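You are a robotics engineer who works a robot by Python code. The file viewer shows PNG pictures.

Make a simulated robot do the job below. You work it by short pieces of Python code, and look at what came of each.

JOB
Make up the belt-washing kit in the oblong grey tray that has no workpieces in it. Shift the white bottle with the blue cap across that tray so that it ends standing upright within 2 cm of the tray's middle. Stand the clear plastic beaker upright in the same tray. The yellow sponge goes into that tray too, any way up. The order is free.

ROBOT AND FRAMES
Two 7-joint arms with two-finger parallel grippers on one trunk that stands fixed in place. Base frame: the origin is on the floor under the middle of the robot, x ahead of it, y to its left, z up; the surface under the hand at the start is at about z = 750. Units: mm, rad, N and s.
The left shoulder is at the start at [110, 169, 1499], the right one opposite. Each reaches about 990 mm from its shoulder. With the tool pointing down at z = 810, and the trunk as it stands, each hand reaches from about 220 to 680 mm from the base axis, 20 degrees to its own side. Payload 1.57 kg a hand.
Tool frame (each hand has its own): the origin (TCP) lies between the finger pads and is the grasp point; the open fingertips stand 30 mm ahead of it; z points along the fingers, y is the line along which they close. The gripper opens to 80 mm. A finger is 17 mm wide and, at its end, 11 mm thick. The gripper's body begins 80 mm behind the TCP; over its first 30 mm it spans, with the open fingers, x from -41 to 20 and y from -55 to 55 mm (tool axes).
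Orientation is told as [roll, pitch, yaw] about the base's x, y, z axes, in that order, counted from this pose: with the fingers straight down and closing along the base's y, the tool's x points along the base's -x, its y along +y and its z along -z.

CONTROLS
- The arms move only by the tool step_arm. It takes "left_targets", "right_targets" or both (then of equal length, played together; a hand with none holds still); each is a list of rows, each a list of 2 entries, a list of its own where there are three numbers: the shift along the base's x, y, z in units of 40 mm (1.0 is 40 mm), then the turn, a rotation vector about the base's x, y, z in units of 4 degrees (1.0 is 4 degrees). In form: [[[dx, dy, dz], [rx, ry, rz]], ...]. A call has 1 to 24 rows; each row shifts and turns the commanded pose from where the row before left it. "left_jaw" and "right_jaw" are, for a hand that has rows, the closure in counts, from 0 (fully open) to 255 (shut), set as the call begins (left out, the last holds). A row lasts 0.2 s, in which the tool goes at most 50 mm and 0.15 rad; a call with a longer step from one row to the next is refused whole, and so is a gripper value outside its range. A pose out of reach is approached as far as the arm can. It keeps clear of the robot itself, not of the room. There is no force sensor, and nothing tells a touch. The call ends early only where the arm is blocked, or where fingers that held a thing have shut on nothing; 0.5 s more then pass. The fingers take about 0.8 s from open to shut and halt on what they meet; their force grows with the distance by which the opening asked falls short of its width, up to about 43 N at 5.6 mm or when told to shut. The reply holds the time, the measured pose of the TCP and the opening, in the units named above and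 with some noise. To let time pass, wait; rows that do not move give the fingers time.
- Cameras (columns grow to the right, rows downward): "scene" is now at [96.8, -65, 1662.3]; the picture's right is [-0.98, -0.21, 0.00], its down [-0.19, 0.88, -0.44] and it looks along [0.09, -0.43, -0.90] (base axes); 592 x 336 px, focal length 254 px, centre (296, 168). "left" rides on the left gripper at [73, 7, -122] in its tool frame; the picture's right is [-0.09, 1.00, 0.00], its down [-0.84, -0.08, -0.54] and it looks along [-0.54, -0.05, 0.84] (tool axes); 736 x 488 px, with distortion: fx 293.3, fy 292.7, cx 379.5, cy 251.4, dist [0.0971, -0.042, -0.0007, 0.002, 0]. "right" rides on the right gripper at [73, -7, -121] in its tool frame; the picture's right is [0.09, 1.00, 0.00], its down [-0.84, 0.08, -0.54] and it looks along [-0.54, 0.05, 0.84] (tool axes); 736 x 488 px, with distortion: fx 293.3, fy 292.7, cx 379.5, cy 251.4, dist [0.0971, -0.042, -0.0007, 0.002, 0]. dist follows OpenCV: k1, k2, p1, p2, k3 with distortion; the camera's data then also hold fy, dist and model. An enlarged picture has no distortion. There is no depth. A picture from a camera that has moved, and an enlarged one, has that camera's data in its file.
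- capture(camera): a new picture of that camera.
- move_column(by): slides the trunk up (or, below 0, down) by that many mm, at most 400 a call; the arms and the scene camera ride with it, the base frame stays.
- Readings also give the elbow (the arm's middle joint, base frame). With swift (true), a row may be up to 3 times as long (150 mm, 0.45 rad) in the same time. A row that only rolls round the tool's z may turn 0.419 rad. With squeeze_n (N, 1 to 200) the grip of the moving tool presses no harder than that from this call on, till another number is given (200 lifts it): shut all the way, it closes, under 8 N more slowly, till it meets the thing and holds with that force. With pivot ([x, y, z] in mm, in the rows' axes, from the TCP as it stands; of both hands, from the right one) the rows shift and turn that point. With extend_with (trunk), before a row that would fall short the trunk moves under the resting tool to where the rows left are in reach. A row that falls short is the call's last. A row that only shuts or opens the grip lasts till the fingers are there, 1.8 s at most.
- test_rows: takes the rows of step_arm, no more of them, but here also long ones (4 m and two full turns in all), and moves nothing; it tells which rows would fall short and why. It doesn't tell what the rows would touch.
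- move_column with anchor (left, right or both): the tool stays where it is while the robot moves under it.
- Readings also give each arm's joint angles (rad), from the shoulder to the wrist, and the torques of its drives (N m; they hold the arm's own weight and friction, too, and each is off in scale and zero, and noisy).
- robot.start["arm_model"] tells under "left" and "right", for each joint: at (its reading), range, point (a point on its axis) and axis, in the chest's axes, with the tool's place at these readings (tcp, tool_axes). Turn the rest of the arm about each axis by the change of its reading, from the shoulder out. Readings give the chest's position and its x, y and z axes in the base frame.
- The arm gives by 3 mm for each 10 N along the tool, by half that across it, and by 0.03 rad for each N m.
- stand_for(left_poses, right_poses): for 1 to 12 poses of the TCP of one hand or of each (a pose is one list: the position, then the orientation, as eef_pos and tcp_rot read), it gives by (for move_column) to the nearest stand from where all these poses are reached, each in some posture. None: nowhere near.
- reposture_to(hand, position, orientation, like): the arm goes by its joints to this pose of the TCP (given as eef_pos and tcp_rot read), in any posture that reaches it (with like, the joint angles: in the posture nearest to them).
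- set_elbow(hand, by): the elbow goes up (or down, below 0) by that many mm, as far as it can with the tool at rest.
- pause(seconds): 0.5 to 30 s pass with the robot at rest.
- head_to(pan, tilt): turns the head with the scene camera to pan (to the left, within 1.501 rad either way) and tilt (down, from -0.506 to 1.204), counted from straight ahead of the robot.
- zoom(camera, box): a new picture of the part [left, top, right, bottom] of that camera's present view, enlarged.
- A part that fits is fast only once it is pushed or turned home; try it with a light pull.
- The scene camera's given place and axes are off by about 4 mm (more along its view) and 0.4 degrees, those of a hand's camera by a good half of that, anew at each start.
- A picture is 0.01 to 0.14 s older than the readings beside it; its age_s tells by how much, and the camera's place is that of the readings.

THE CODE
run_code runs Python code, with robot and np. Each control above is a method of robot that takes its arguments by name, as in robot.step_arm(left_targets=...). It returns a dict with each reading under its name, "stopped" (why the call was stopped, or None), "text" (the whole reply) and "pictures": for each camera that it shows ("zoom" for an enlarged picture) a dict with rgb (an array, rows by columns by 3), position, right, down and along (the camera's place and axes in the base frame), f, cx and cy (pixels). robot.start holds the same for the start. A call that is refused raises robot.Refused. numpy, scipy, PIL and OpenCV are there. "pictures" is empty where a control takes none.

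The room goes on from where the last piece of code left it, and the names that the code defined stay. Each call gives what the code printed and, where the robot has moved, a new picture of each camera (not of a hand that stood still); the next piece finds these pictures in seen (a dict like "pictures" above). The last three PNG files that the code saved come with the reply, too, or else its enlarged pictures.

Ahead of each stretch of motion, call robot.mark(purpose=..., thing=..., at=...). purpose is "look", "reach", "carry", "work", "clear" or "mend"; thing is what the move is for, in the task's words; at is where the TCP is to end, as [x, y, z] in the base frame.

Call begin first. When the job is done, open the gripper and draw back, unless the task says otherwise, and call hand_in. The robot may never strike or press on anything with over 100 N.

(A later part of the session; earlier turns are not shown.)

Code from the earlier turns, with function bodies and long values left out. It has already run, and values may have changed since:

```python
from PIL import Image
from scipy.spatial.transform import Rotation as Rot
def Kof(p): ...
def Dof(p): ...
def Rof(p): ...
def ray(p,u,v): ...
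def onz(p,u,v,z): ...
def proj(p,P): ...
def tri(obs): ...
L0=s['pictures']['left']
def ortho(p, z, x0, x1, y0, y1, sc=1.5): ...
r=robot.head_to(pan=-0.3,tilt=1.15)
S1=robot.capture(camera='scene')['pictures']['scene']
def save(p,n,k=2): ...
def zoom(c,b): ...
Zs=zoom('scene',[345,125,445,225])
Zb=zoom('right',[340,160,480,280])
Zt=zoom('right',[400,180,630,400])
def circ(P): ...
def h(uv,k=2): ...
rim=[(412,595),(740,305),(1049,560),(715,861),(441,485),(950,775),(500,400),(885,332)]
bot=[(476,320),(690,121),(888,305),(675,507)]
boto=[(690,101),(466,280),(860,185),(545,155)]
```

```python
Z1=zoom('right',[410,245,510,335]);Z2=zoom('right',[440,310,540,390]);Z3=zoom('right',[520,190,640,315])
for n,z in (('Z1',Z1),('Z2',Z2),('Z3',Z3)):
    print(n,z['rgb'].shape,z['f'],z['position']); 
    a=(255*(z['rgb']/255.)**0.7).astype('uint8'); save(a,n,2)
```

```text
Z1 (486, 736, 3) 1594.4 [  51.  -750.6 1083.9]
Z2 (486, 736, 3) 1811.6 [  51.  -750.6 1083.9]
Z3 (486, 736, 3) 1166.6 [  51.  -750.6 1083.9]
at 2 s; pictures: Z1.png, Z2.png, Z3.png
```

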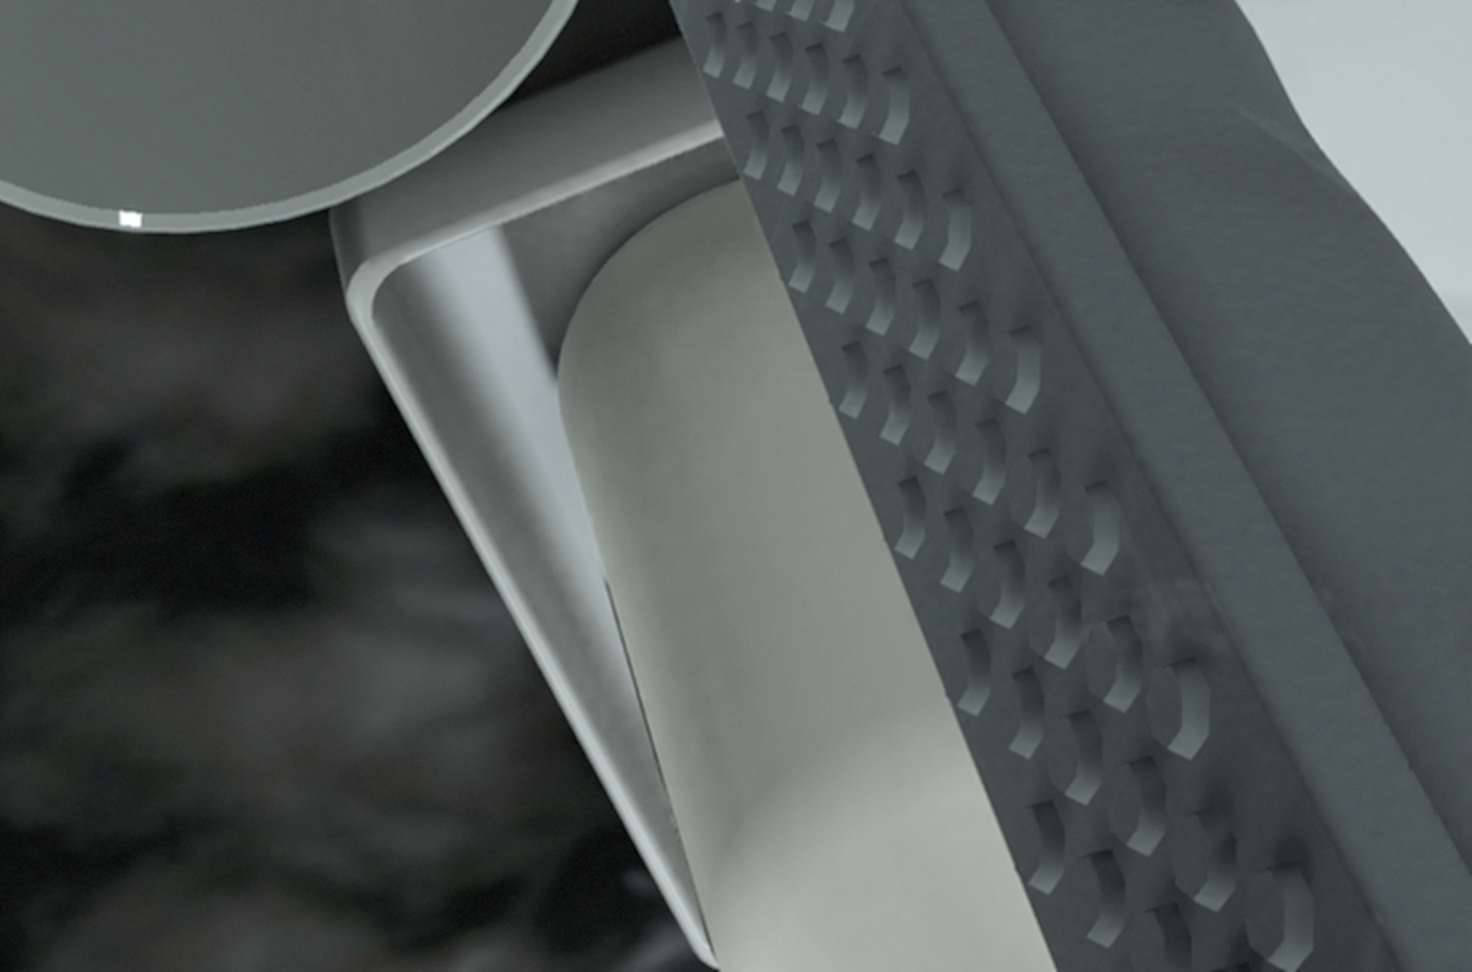

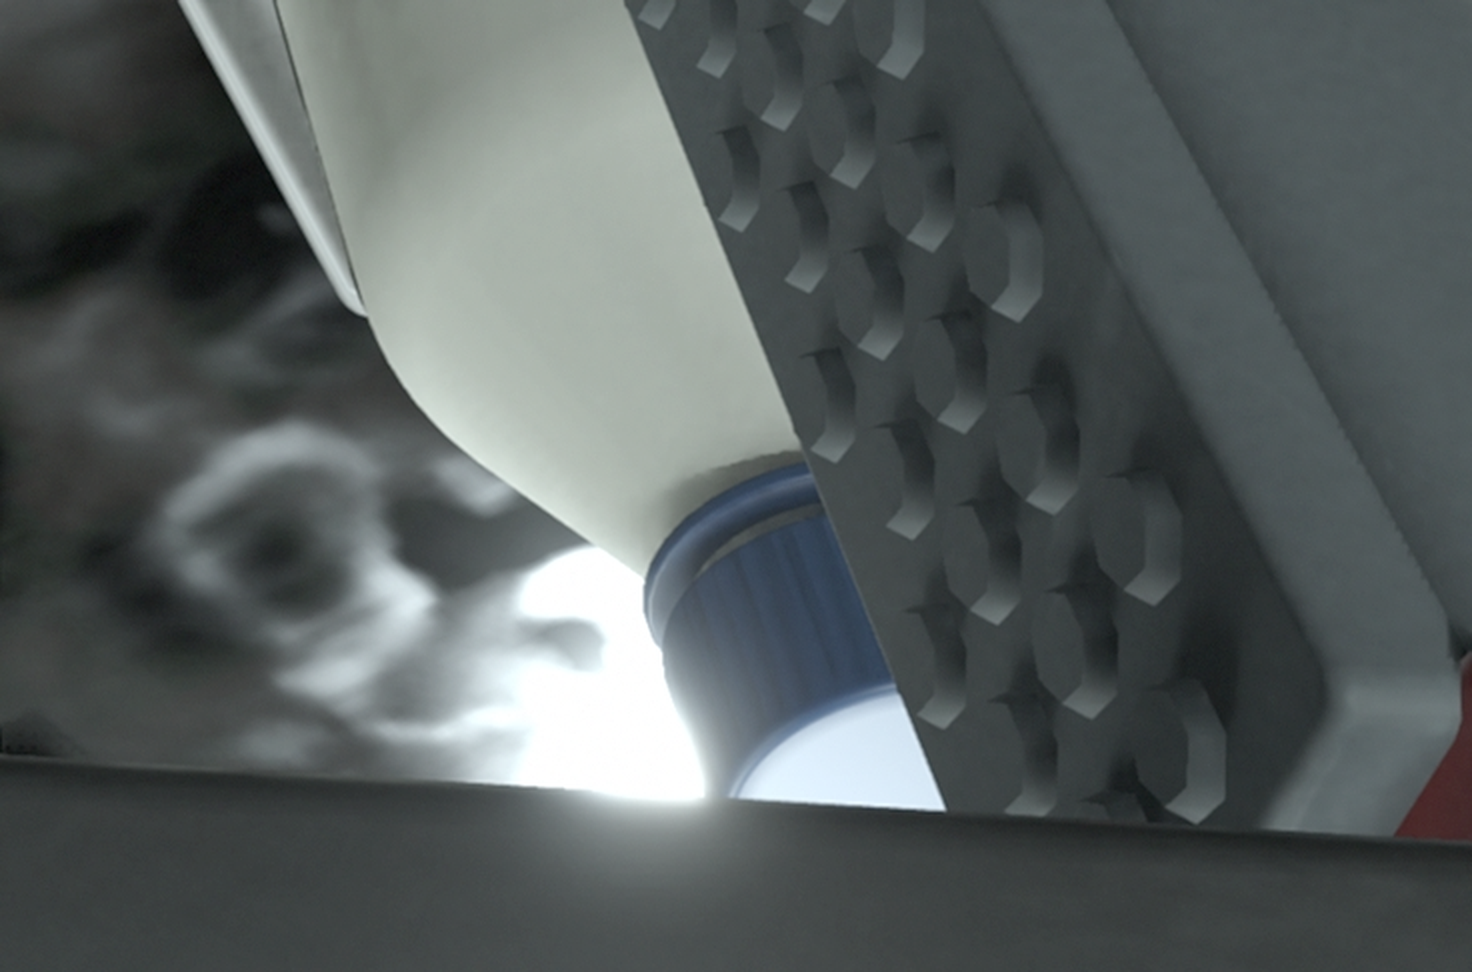

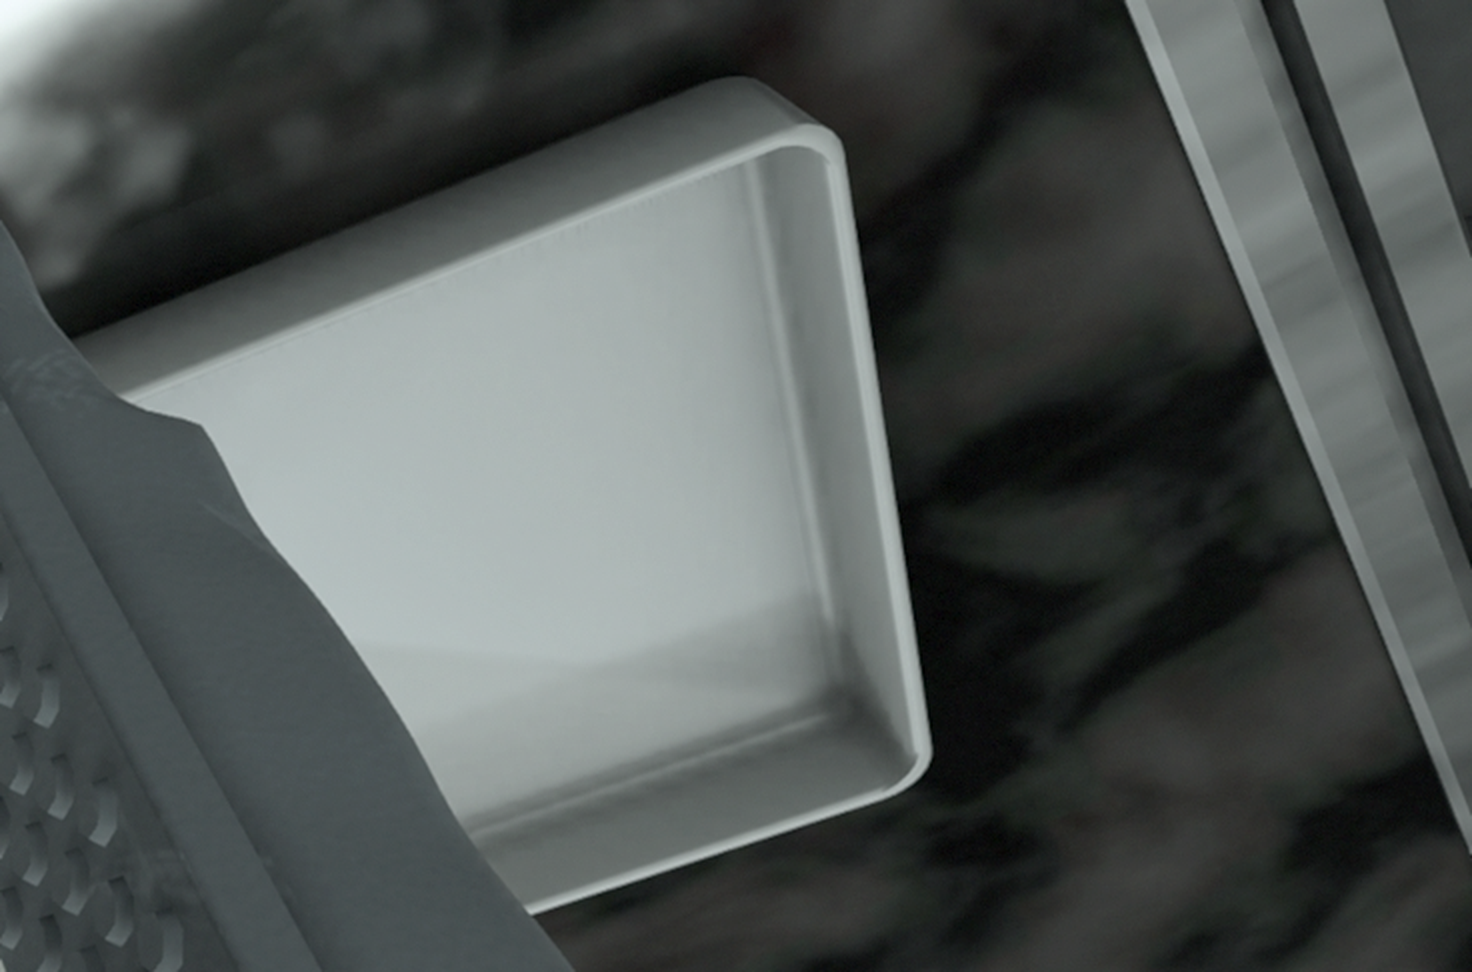

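```python
from scipy.optimize import least_squares
np.set_printoptions(precision=2,suppress=True)
E={'v-':[(Z3,(125,392)),(Z3,(790,127)),(Z1,(400,245)),(Z1,(715,120))],
   'v+':[(Z3,(533,914)),(Z3,(885,799))],
   'u-':[(Z3,(847,170)),(Z3,(932,735))],
   'u+':[(Z1,(358,335)),(Z1,(694,945))]}
def fitrect(E,z):
    def res(x):
        c=x[:2];a=x[2];U=np.array([np.cos(a),np.sin(a)]);V=np.array([-np.sin(a),np.cos(a)]);o=[]
        for k,l in E.items():
            for p,q in l:
                P=onz(p,*h(q),z)[:2]-c
                o.append((P@U if k[0]=='u' else P@V)*(1 if k[1]=='+' else -1)-(x[3] if k[0]=='u' else x[4]))
        return o
    f=least_squares(res,[275,-555,-1,100,68]);return f.x,np.abs(f.fun).max()
for z in (775,778,781,784):
    x,e=fitrect(E,z);a=x[2];U=np.array([np.cos(a),np.sin(a)]);V=np.array([-np.sin(a),np.cos(a)])
    uv=lambda P:np.array([(P[:2]-x[:2])@U,(P[:2]-x[:2])@V])
    print(z,x,np.degrees(a),e)
    print('  outer foot',[uv(onz(Z3,*h(q),750)) for q in [(80,338),(700,85)]],'inner floor',[uv(onz(Z3,*h(q),753)) for q in [(745,180),(815,600),(480,822),(780,715)]],'inner rim',[uv(onz(Z3,*h(q),z)) for q in [(830,175),(918,740),(770,150)]])
for z in (753,757,760):
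    print(z,circ([onz(Z1,*h(q),z) for q in [(558,370),(566,330),(585,290),(620,245),(660,215),(700,195),(738,181)]]))
o=Z1['position'][:2]
for p,q in [(Z1,(565,430)),(Z1,(607,580)),(Z1,(716,955)),(Z2,(644,600)),(Z2,(665,670))]:
    d=ray(p,*h(q));print(np.degrees(np.arctan2(d[1],d[0])))
for z in (890,900,910):
    print(z,circ([onz(Z2,*h(q),z) for q in [(644,600),(660,548),(700,508),(750,478),(803,463)]]),circ([onz(Z2,*h(q),z) for q in [(730,795),(760,745),(820,705),(890,684)]]))
```

```text
775 [ 278.22 -552.33   -1.    100.67   70.44] -57.49536876167438 0.24974084144250241
  outer foot [array([  3.21, -65.57]), array([-93.92, -65.53])] inner floor [array([-96.54, -47.73]), array([-96.09,  42.79]), array([-34.05,  68.08]), array([-87.23,  66.99])] inner rim [array([-98.24, -59.55]), array([-98.58,  59.21]), array([-91.01, -67.74])]
778 [ 276.01 -554.25   -1.     99.7    69.76] -57.49536876110189 0.2473153875466636
  outer foot [array([  2.77, -62.67]), array([-94.36, -62.63])] inner floor [array([-96.98, -44.84]), array([-96.52,  45.68]), array([-34.49,  70.98]), array([-87.67,  69.88])] inner rim [array([-97.28, -58.97]), array([-97.63,  58.63]), array([-90.12, -67.08])]
781 [ 273.81 -556.18   -1.     98.72   69.07] -57.495368760728546 0.24488993390596647
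  outer foot [array([  2.33, -59.78]), array([-94.8 , -59.74])] inner floor [array([-97.41, -41.94]), array([-96.96,  48.58]), array([-34.93,  73.87]), array([-88.11,  72.78])] inner rim [array([-96.33, -58.39]), array([-96.67,  58.06]), array([-89.24, -66.42])]
784 [ 271.6  -558.1    -1.     97.74   68.39] -57.49536876201182 0.24246448206748994
  outer foot [array([  1.89, -56.88]), array([-95.24, -56.84])] inner floor [array([-97.85, -39.05]), array([-97.4 ,  51.47]), array([-35.37,  76.77]), array([-88.55,  75.68])] inner rim [array([-95.38, -57.81]), array([-95.71,  57.48]), array([-88.35, -65.77])]
753 (array([ 295.83, -608.32]), np.float64(29.09161763282766), np.float64(0.0922355901884455))
757 (array([ 292.87, -610.04]), np.float64(28.739951055196904), np.float64(0.09112062385197531))
760 (array([ 290.65, -611.33]), np.float64(28.476201122009268), np.float64(0.0902843990995522))
24.15050340238087
24.11889107578728
24.13713182588009
27.32397357141317
27.27758245352384
890 (array([ 289.44, -611.07]), np.float64(14.71000621871648), np.float64(0.07310014257044023)) (array([ 316.42, -595.99]), np.float64(14.659397095310732), np.float64(0.018062311779768525))
900 (array([ 277.14, -618.27]), np.float64(13.951367424624031), np.float64(0.06933015068922847)) (array([ 302.73, -603.97]), np.float64(13.903368364266928), np.float64(0.0171307846121677))
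910 (array([ 264.84, -625.46]), np.float64(13.192728630396948), np.float64(0.0655601588086096)) (array([ 289.04, -611.94]), np.float64(13.147339633195958), np.float64(0.016199257444591973))
at 2 s; pictures: none, as the robot has not moved
```

```python
from scipy.interpolate import CubicSpline, PchipInterpolator
last=r
def pose():
    return np.array(last['right_eef_pos'],float),Rot.from_euler('xyz',last['right_tcp_rot'])
def yawR(d): return Rot.from_euler('z',d,degrees=True)
def plan(pts,R1=None,step=34.,rstep=0.11,blend=25.,p0=None,R0_=None,nmin=3,rspan=(0,1)):
    if p0 is None: p0,R0_=pose()
    if R1 is None: R1=R0_
    W=[np.array(p0,float)]+[np.array(p,float) for p in pts]
    D=[W[0]]
    for i in range(1,len(W)-1):
        a,b,c=W[i-1],W[i],W[i+1];la=np.linalg.norm(a-b);lc=np.linalg.norm(c-b)
        A=b+(a-b)/la*min(blend,la/2);C=b+(c-b)/lc*min(blend,lc/2)
        for t in np.linspace(0,1,15): D.append((1-t)**2*A+2*t*(1-t)*b+t*t*C)
    D.append(W[-1]);D=np.array(D);S=np.r_[0,np.cumsum(np.linalg.norm(np.diff(D,axis=0),axis=1)+1e-9)]
    rv=(R1*R0_.inv()).as_rotvec()
    for n in range(nmin,25):
        k=np.arange(n);w=np.minimum(1,np.minimum((k+.8)/2.6,(n-k-.3)/3.));f=np.r_[0,np.cumsum(w)]/w.sum()
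        g=np.clip((f-rspan[0])/(rspan[1]-rspan[0]),0,1)
        if np.diff(f).max()*S[-1]<=step and np.diff(g).max()*np.linalg.norm(rv)<=rstep: break
    P=np.stack([np.interp(f*S[-1],S,D[:,j]) for j in range(3)],1)
    return [[(dp/40).tolist(),(np.degrees(rv*dg)/4).tolist()] for dp,dg in zip(np.diff(P,axis=0),np.diff(g))]
def jaw(w): return int(round(255*(1-w/80)))
def run(rows,**kw):
    global last
    last=robot.step_arm(right_targets=rows,**kw)
    print(len(rows),'rows; stopped',last['stopped'],'t',last['time_s'],'pos',last['right_eef_pos'],'rot',np.degrees(last['right_tcp_rot']),'w',last['right_grip_width'],'\n q',last['right_joint angles'],'tq',last['right_joint torques'],'chest',last['chest position'])
    return last
def go(pts,R1=None,kw={},**k): return run(plan(pts,R1,**k),**kw)
def test(seq):
    p,R=pose();rows=[]
    for P,R1 in seq:
        rows.append([((np.array(P)-p)/40).tolist(),(np.degrees((R1*R.inv()).as_rotvec())/4).tolist()]);p=np.array(P,float);R=R1
    print(robot.test_rows(right_targets=rows)['text'])
test([((255,-600,1000),yawR(-4)),((475,-445,880),yawR(-12)),((475,-445,792),yawR(-12)),((475,-445,850),yawR(-12)),((246,-496,850),yawR(32)),((246,-496,800),yawR(32)),((246,-496,970),yawR(32)),((294,-609,970),yawR(10)),((294,-609,905),yawR(0)),((290,-548,905),yawR(0)),((290,-548,970),yawR(0)),((187,-709,950),yawR(80)),((187,-709,825),yawR(88)),((187,-709,870),yawR(88)),((287,-620,870),yawR(88)),((287,-620,828),yawR(88)),((287,-620,980),yawR(88))])
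```

```text
every row is in reach
at 2 s; pictures: scene
```

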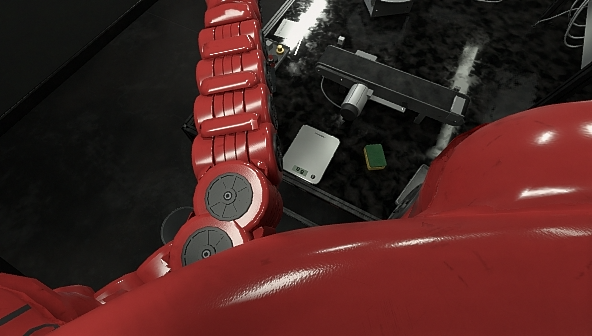

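```python
robot.mark(purpose="reach",thing="yellow sponge",at=[475,-445,795])
go([(170,-690,988),(245,-615,995)],yawR(-4))
print(last['pictures'].keys())
R1_=robot.capture(camera='right')['pictures']['right']
print(proj(R1_,[(168,-504,775),(273,-672,775),(388,-606,775),(283,-432,775),(292,-610,908),(475,-445,780)]))
```

```text
8 rows; stopped None t 4.7 pos [245.8, -613.5, 995.8] rot [-0.11  0.   -3.78] w 80.0 
 q [0.787, 0.183, 0.593, 0.37, 1.138, -0.693, -0.817] tq [0.49, 10.53, 5.89, 0.8, -0.03, -0.01, 0.02] chest [3.1, -2.1, 1411.1]
dict_keys([])
[[499.52  48.24]
 [328.12 159.03]
 [381.96 245.49]
 [535.47 172.29]
 [381.81 231.13]
 [486.66 298.8 ]]
at 5 s; pictures: scene, right
```

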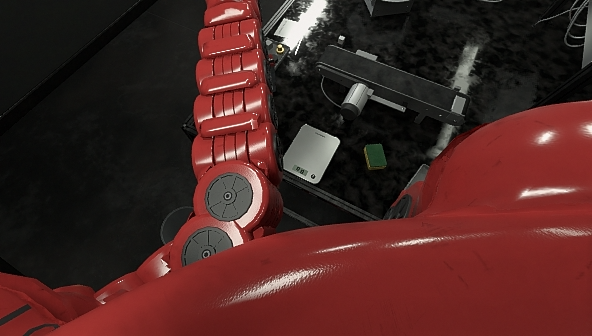

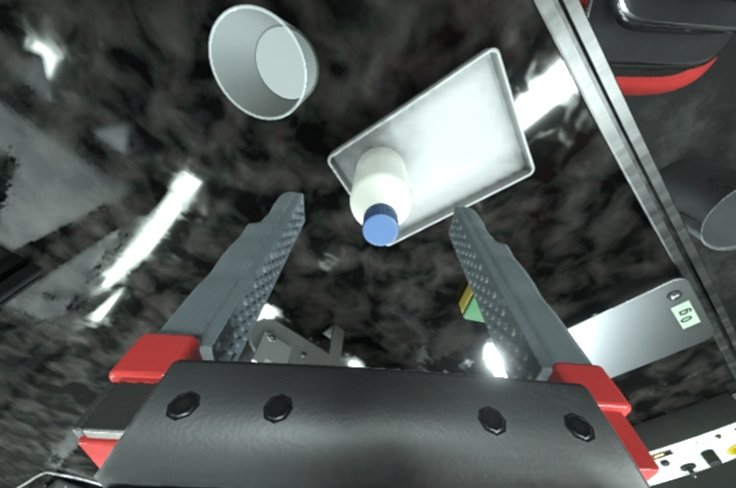

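```python
Y1=zoom('right',[315,35,550,260]);Y2=zoom('right',[320,135,440,255]);Y3=zoom('right',[195,0,335,128])
for n,z in (('Y1',Y1),('Y2',Y2),('Y3',Y3)):
    print(n,z['rgb'].shape,z['f'],z['position']); save(z,n,2)
```

```text
Y1 (486, 736, 3) 658.2 [ 175.4 -614.8 1119.2]
Y2 (486, 736, 3) 1203.6 [ 175.4 -614.8 1119.2]
Y3 (486, 736, 3) 1176.2 [ 175.4 -614.8 1119.2]
at 5 s; pictures: Y1.png, Y2.png, Y3.png
```

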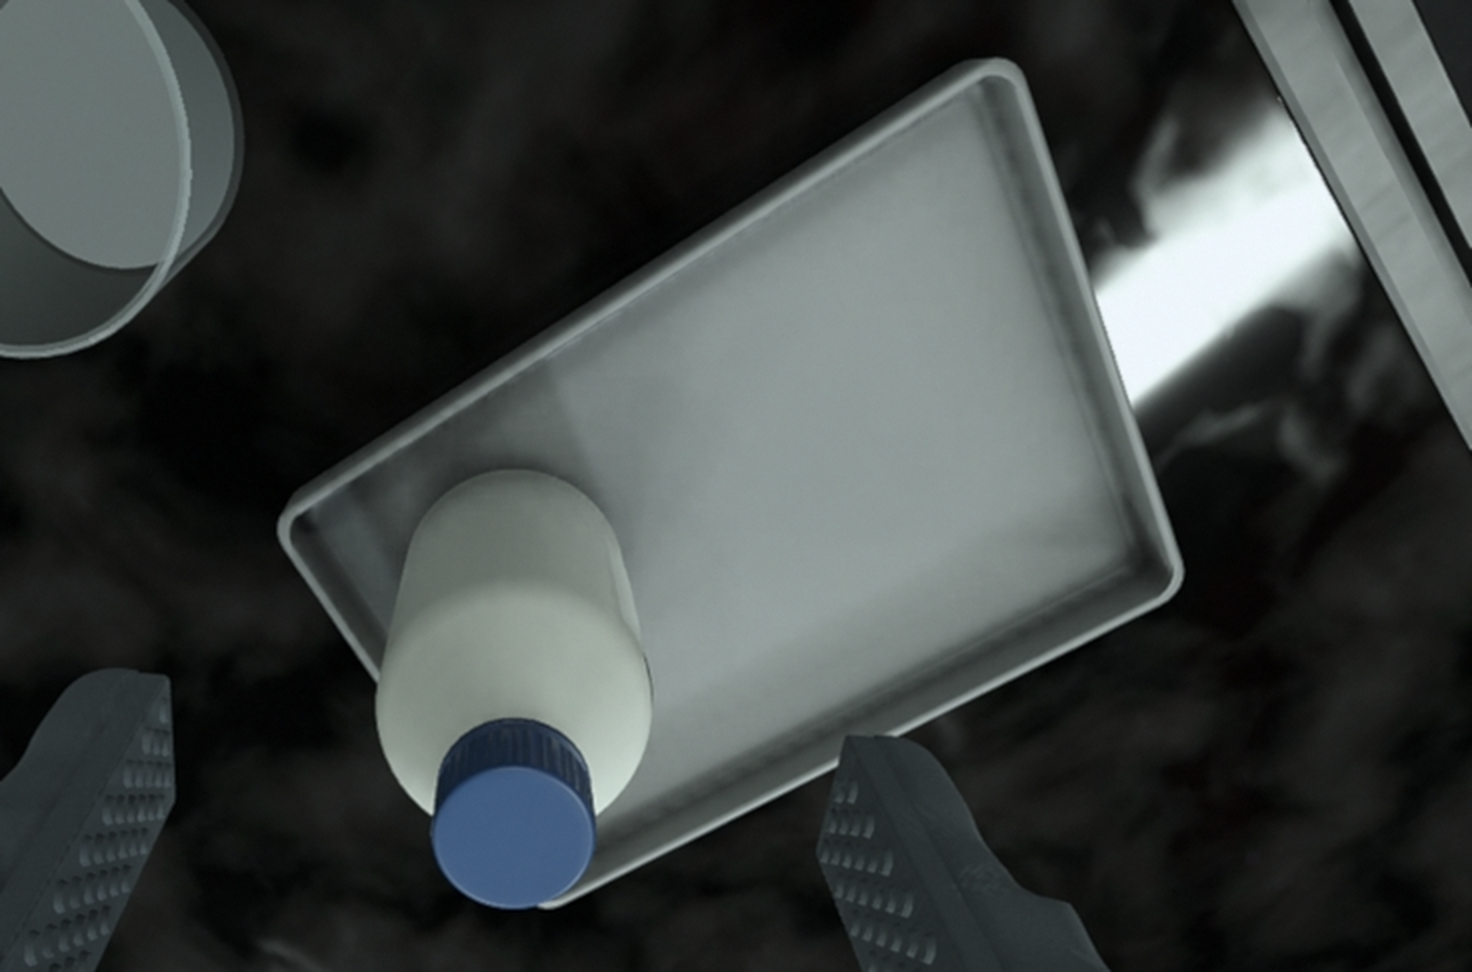

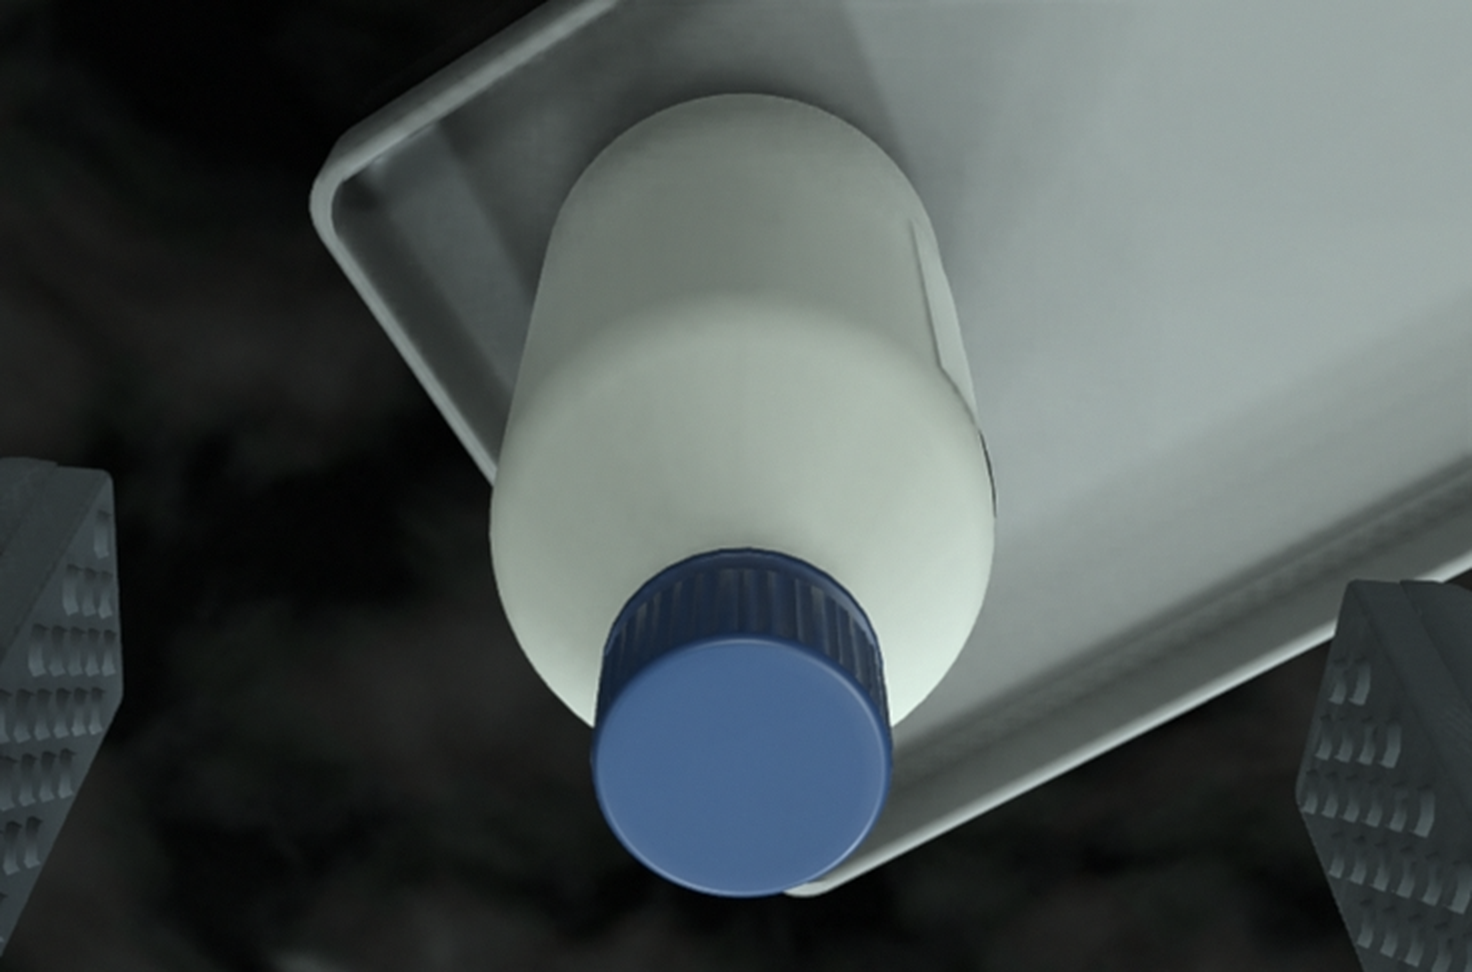

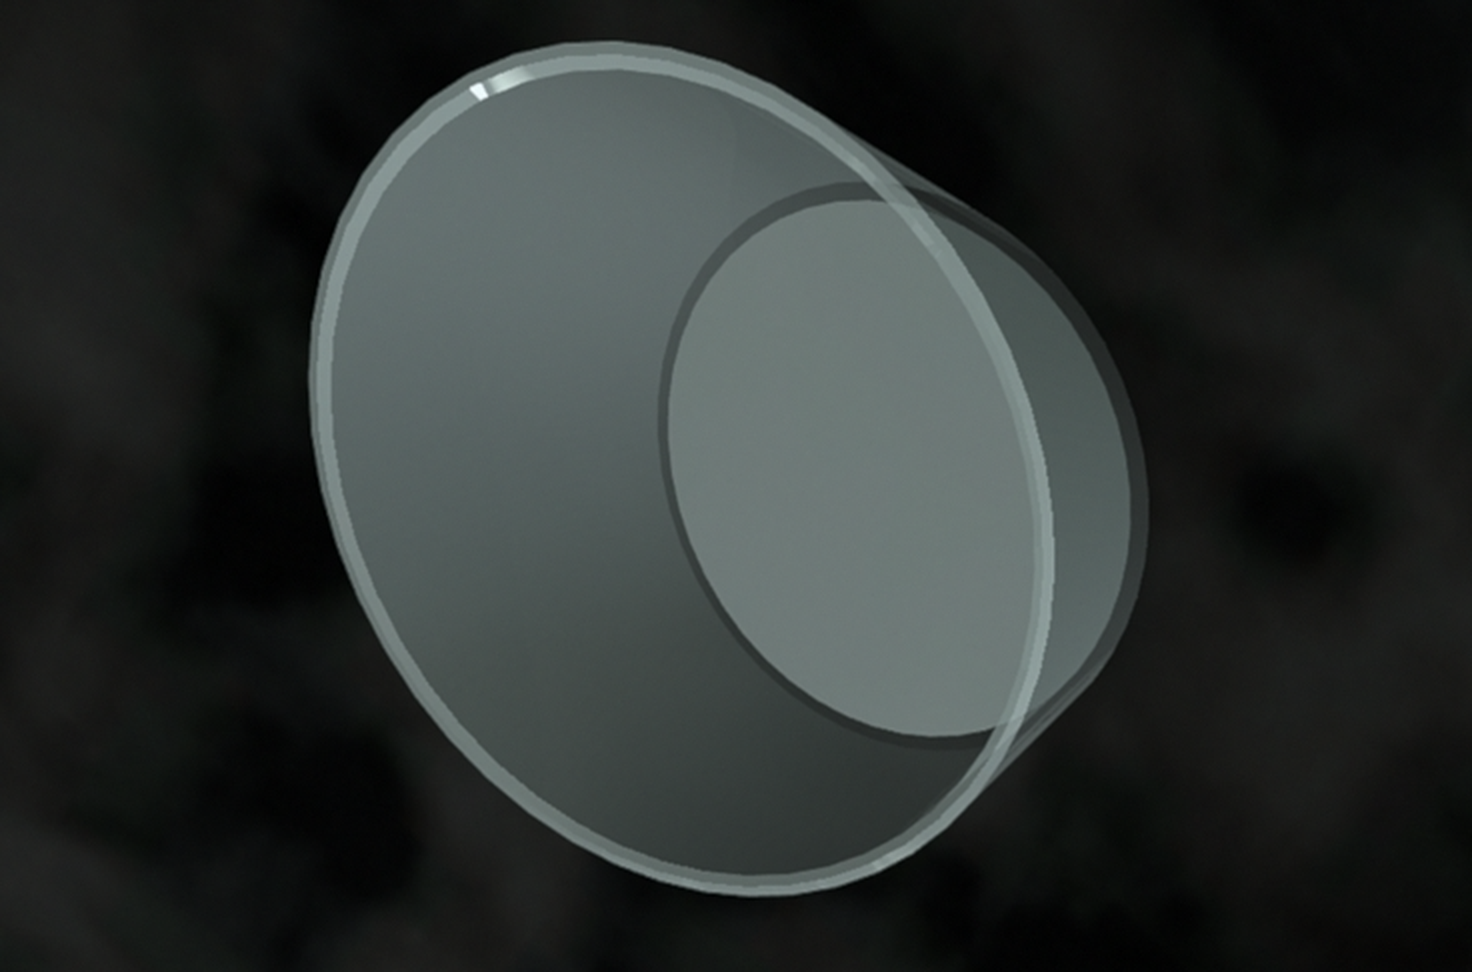

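```python
E2={'v-':[(Y1,(300,503)),(Y1,(975,66))],'v+':[(Y1,(565,904)),(Y1,(1160,607))],'u-':[(Y1,(1028,88)),(Y1,(1182,560))],'u+':[(Y2,(320,240)),(Y2,(492,485))]}
for z in (770,773,776,779,782): print(z,fitrect(E,z)[0],fitrect(E2,z),np.degrees(fitrect(E2,z)[0][2]))
rim2=[(317,380),(605,54),(1055,550),(760,897),(440,730),(905,185),(385,170),(990,780)]
bot2=[(668,420),(865,200),(1131,505),(935,737)]
for z in (830,835,840,845): print('rim',z,circ([onz(Zb,*h(q),z) for q in rim]),circ([onz(Y3,*h(q),z) for q in rim2]))
for z in (748,752,756,760): print('bot',z,circ([onz(Zb,*h(q),z) for q in bot]),circ([onz(Y3,*h(q),z) for q in bot2]))
cap2=[(594,765),(742,635),(890,765),(742,895)]
for z in (900,905,910): print('cap',z,circ([onz(Z2,*h(q),z) for q in [(730,795),(760,745),(820,705),(890,684)]]),circ([onz(Y2,*h(q),z) for q in cap2]))
for z in (753,757,760): print('foot',z,circ([onz(Y2,*h(q),z) for q in [(560,212),(600,154),(670,106),(745,93),(820,109),(885,156),(922,208)]]))
for z in (835,845,855): print('shoulder',z,circ([onz(Y2,*h(q),z) for q in [(490,530),(515,636),(590,724),(895,722),(965,645),(995,530)]]))
```

```text
770 [ 281.9  -549.12   -1.    102.3    71.58] (array([ 279.6 , -552.5 ,   -1.  ,  101.83,   71.32]), np.float64(0.31509444031365774)) -57.34419631407804
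773 [ 279.69 -551.04   -1.    101.32   70.9 ] (array([ 278.7 , -553.04,   -1.  ,  100.95,   70.7 ]), np.float64(0.3123874433505307)) -57.344196314252834
776 [ 277.48 -552.97   -1.    100.35   70.21] (array([ 277.81, -553.57,   -1.  ,  100.08,   70.09]), np.float64(0.3096804439674514)) -57.344196315753344
779 [ 275.28 -554.89   -1.     99.37   69.53] (array([ 276.91, -554.11,   -1.  ,   99.2 ,   69.48]), np.float64(0.30697344939433435)) -57.34419631423479
782 [ 273.07 -556.82   -1.     98.39   68.84] (array([ 276.02, -554.64,   -1.  ,   98.33,   68.86]), np.float64(0.3042664534763162)) -57.34419631373921
rim 830 (array([ 191.12, -708.23]), np.float64(38.6342327969697), np.float64(0.11007181295387075)) (array([ 187.49, -713.21]), np.float64(38.00031580474185), np.float64(0.31637984071789116))
rim 835 (array([ 188.36, -709.06]), np.float64(37.87341686949083), np.float64(0.10790419158809245)) (array([ 187.28, -711.51]), np.float64(37.34332555914028), np.float64(0.31090992645928583))
rim 840 (array([ 185.6, -709.9]), np.float64(37.1126009420119), np.float64(0.10573657022231699)) (array([ 187.07, -709.81]), np.float64(36.686335313561166), np.float64(0.3054400122006815))
rim 845 (array([ 182.84, -710.73]), np.float64(36.35178501454813), np.float64(0.10356894885656004)) (array([ 186.86, -708.11]), np.float64(36.0293450679621), np.float64(0.29997009794208385))
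bot 748 (array([ 189.31, -708.74]), np.float64(30.88256151251738), np.float64(0.019050446352469927)) (array([ 186.9 , -712.43]), np.float64(30.716212953615152), np.float64(0.0005046505591527579))
bot 752 (array([ 187.66, -709.24]), np.float64(30.51480251862473), np.float64(0.01882358780704182)) (array([ 186.78, -711.38]), np.float64(30.38521927955895), np.float64(0.0004992125143563851))
bot 756 (array([ 186.01, -709.74]), np.float64(30.14704352473199), np.float64(0.018596729261606545)) (array([ 186.66, -710.32]), np.float64(30.054225605477697), np.float64(0.0004937744695381682))
bot 760 (array([ 184.37, -710.23]), np.float64(29.779284530828402), np.float64(0.018369870716173752)) (array([ 186.53, -709.27]), np.float64(29.7232319314156), np.float64(0.0004883364247160703))
cap 900 (array([ 302.73, -603.97]), np.float64(13.903368364266928), np.float64(0.0171307846121677)) (array([ 295.5 , -610.87]), np.float64(15.308308706997684), np.float64(0.01096109712487738))
cap 905 (array([ 295.89, -607.95]), np.float64(13.52535399873109), np.float64(0.016665021028345384)) (array([ 292.76, -610.96]), np.float64(14.959122833221342), np.float64(0.010711072099178423))
cap 910 (array([ 289.04, -611.94]), np.float64(13.147339633195958), np.float64(0.016199257444591973)) (array([ 290.02, -611.05]), np.float64(14.60993695942919), np.float64(0.010461047073551562))
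foot 753 (array([ 293.04, -610.92]), np.float64(30.336050558881702), np.float64(0.09833917503452824))
foot 757 (array([ 291.75, -610.96]), np.float64(30.004690093994075), np.float64(0.09726501692388156))
foot 760 (array([ 290.79, -611.  ]), np.float64(29.75616974532513), np.float64(0.09645939834087808))
shoulder 835 (array([ 299.28, -610.68]), np.float64(32.01253535470663), np.float64(0.07743348695846927))
shoulder 845 (array([ 294.92, -610.83]), np.float64(30.886126651164275), np.float64(0.07470887446871392))
shoulder 855 (array([ 290.56, -610.97]), np.float64(29.759717947644774), np.float64(0.07198426197889597))
at 5 s; pictures: none, as the robot has not moved
```

```python
TC=np.array([277.2,-553.7]);TA=np.radians(-57.4);U=np.array([np.cos(TA),np.sin(TA)]);V=np.array([-np.sin(TA),np.cos(TA)])
def T(u,v,z): return np.r_[TC+u*U+v*V,z]
def Ti(P): return np.array([(np.array(P)[:2]-TC)@U,(np.array(P)[:2]-TC)@V])
Y4=zoom('right',[470,125,550,205]);Y5=zoom('right',[455,35,535,115]);F0=zoom('right',[270,170,490,300])
for n,z in (('Y4',Y4),('Y5',Y5),('F0',F0)):
    save((255*(z['rgb']/255.)**0.7).astype('uint8'),n,2)
PF0=pose();print(PF0[0],PF0[1].as_euler('xyz'))
```

```text
[ 245.8 -613.5  995.8] [-0.    0.   -0.07]
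at 5 s; pictures: Y4.png, Y5.png, F0.png
```

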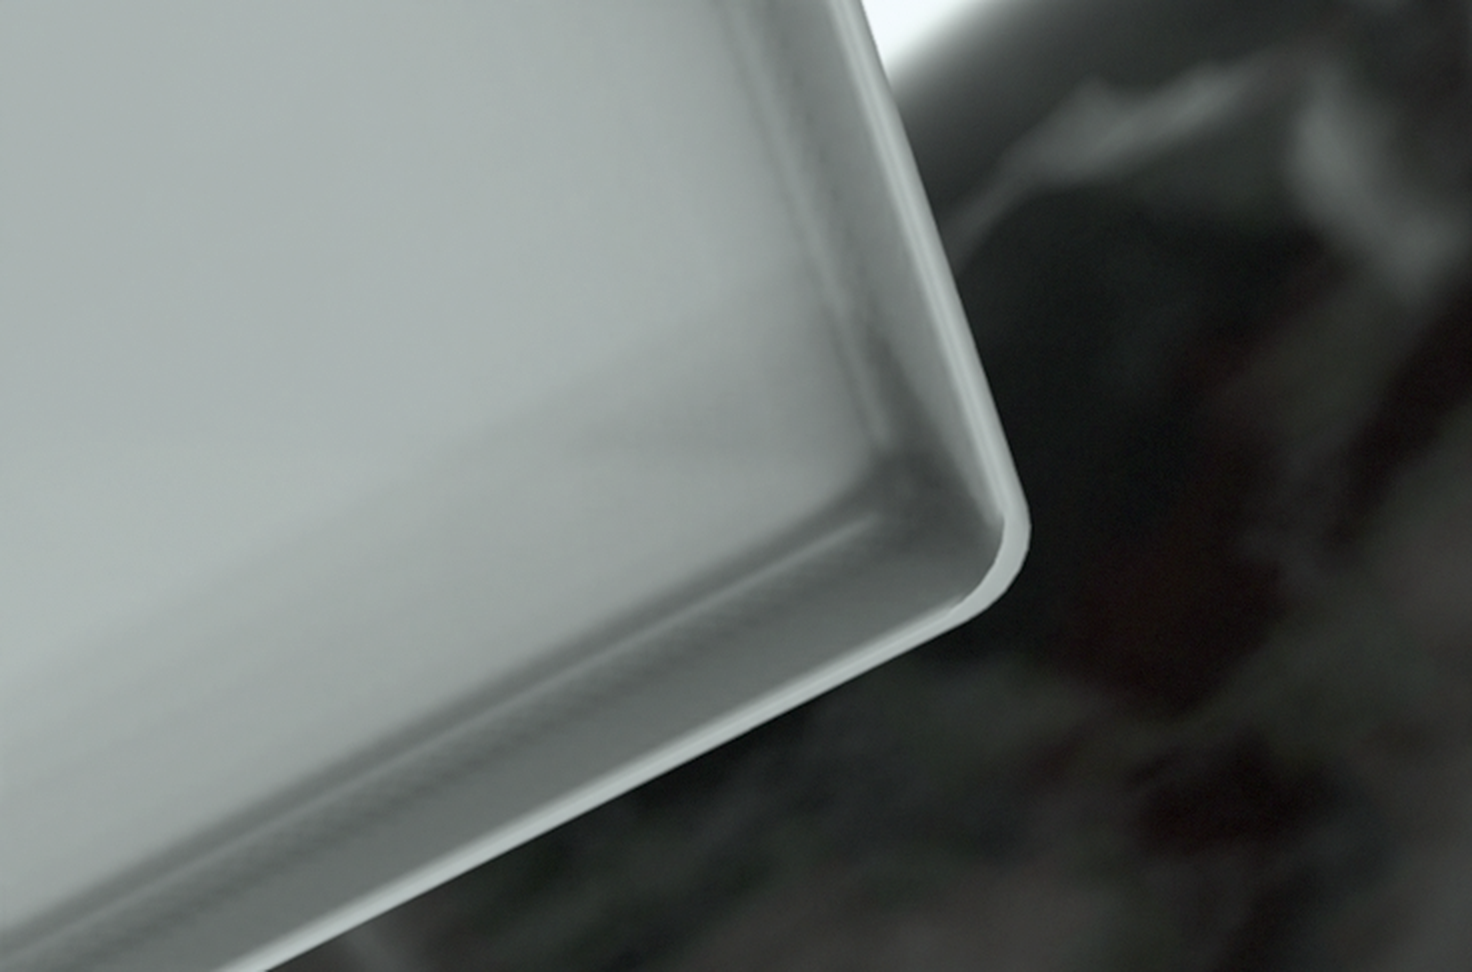

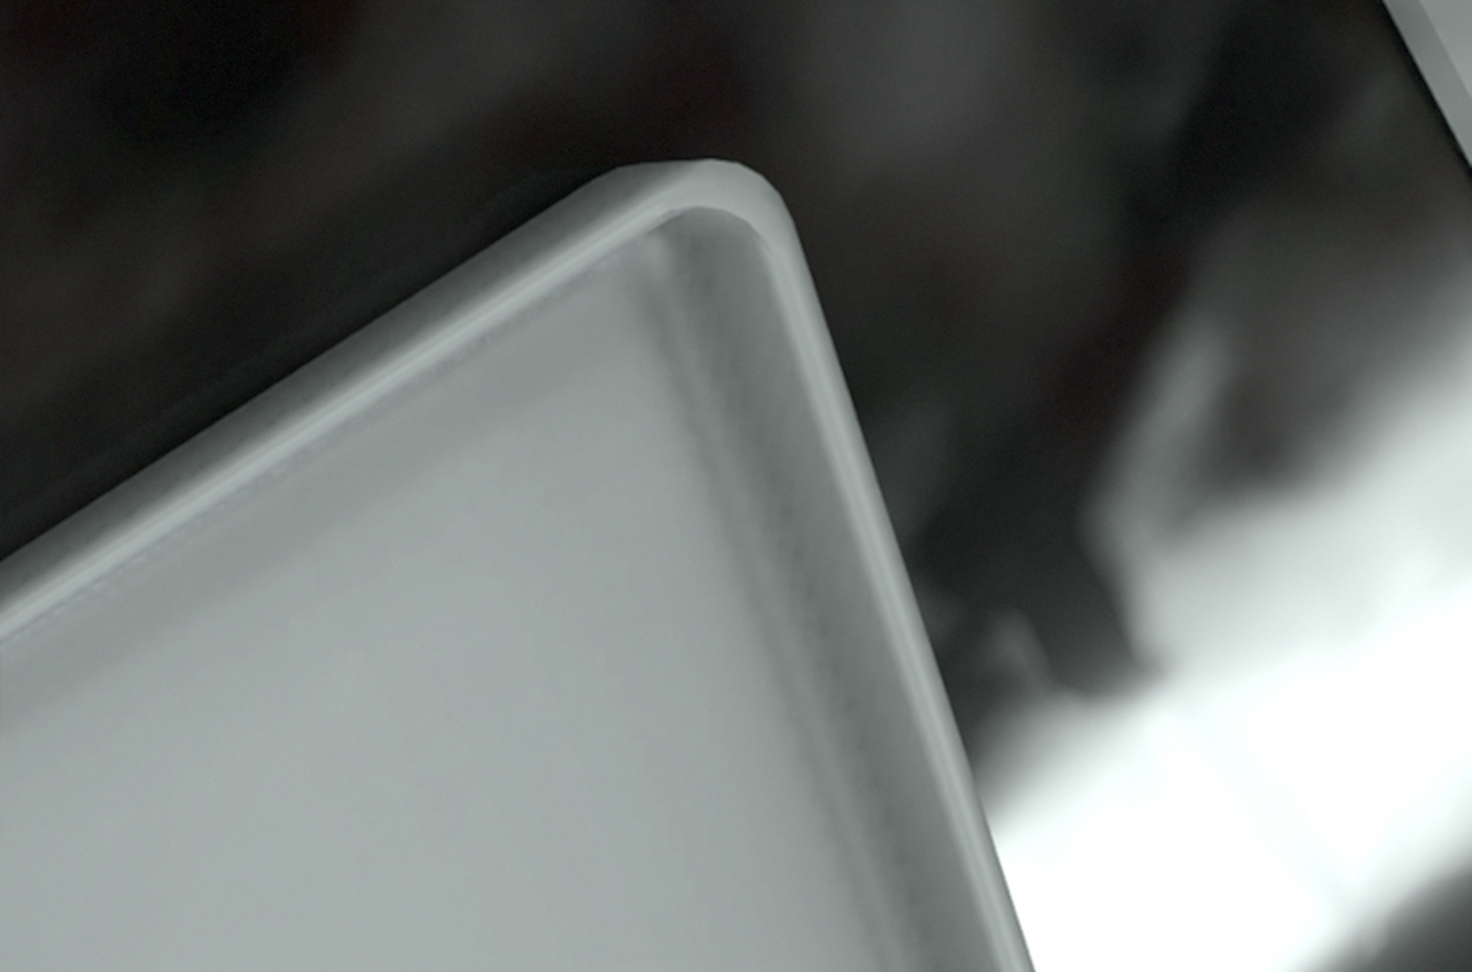

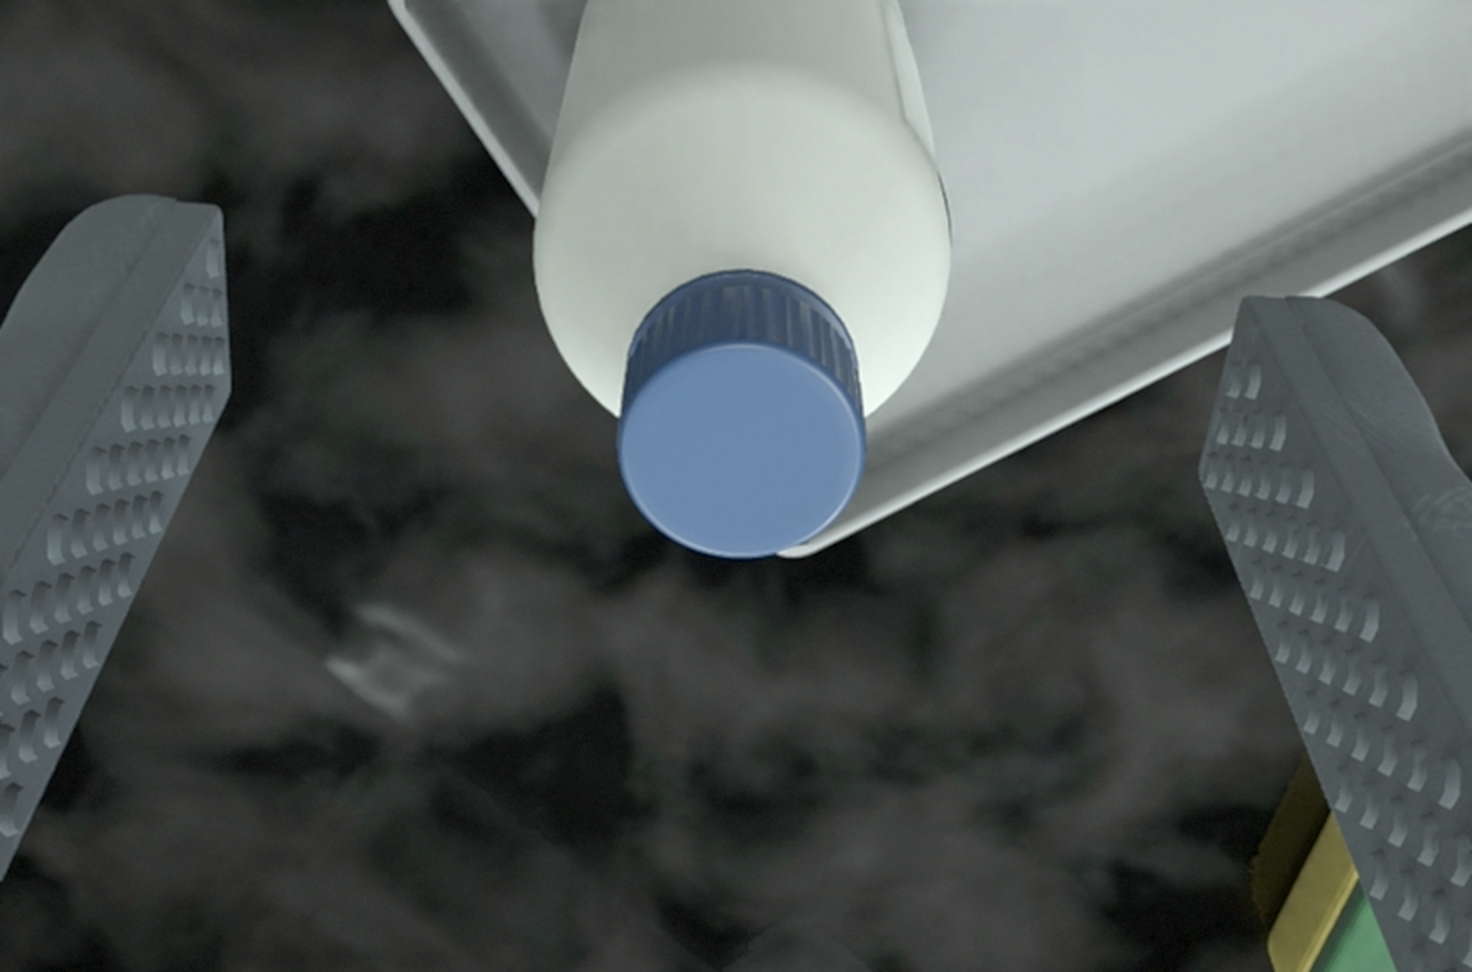

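```python
B=np.diag([-1.,1,-1])
def intool(p,P,uv,z):
    M=P[1].as_matrix()@B;o=M.T@(p['position']-P[0]);d=M.T@ray(p,*uv);return o+d*(z-o[2])/d[2]
for q in [(222,207),(232,390),(1241,299),(1199,475)]: print(intool(F0,PF0,h(q),30))
print('floor',[Ti(onz(Y4,*h(q),754)) for q in [(720,20),(840,380),(0,935),(800,512),(400,745)]],[Ti(onz(Y5,*h(q),754)) for q in [(645,310),(860,900)]])
print('rim in',[Ti(onz(Y4,*h(q),777)) for q in [(835,0),(998,500),(225,968)]])
print('bottle',Ti([290.5,-611]))
print('sponge foot',onz(F0,*h((1267,945)),752),onz(F0,*h((1333,815)),752))
robot.mark(purpose="reach",thing="yellow sponge",at=[475,-445,795])
go([(400,-500,995),(472,-446,865)],yawR(-12),blend=80,step=40)
X1=zoom('right',[290,150,480,300]);save(X1,'X1');PX1=pose()
```

```text
[  5.02 -42.04  30.  ]
[-11.71 -41.91  30.  ]
[ 4.97 42.61 30.  ]
[-11.98  42.85  30.  ]
floor [array([-94.04,  12.91]), array([-93.7 ,  51.74]), array([ 1.88, 63.68]), array([-86.28,  62.67]), array([-42.83,  65.39])] [array([-93.53, -58.36]), array([-94.39,  -5.88])]
rim in [array([-97.52,   8.19]), array([-97.46,  59.72]), array([-16.63,  67.26])]
bottle [ 55.44 -19.67]
sponge foot [ 511.58 -473.72  752.  ] [ 469.97 -465.35  752.  ]
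11 rows; stopped None t 7.3 pos [470.3, -444.9, 864.7] rot [ -0.06   0.06 -11.92] w 80.0 
 q [0.124, 0.133, 0.463, 0.314, 0.85, -0.59, -0.171] tq [0.5, 9.64, 6.18, 1.58, -0.07, -0.11, 0.02] chest [4.1, -1.5, 1411.5]
at 7 s; pictures: scene, right, X1.png
```

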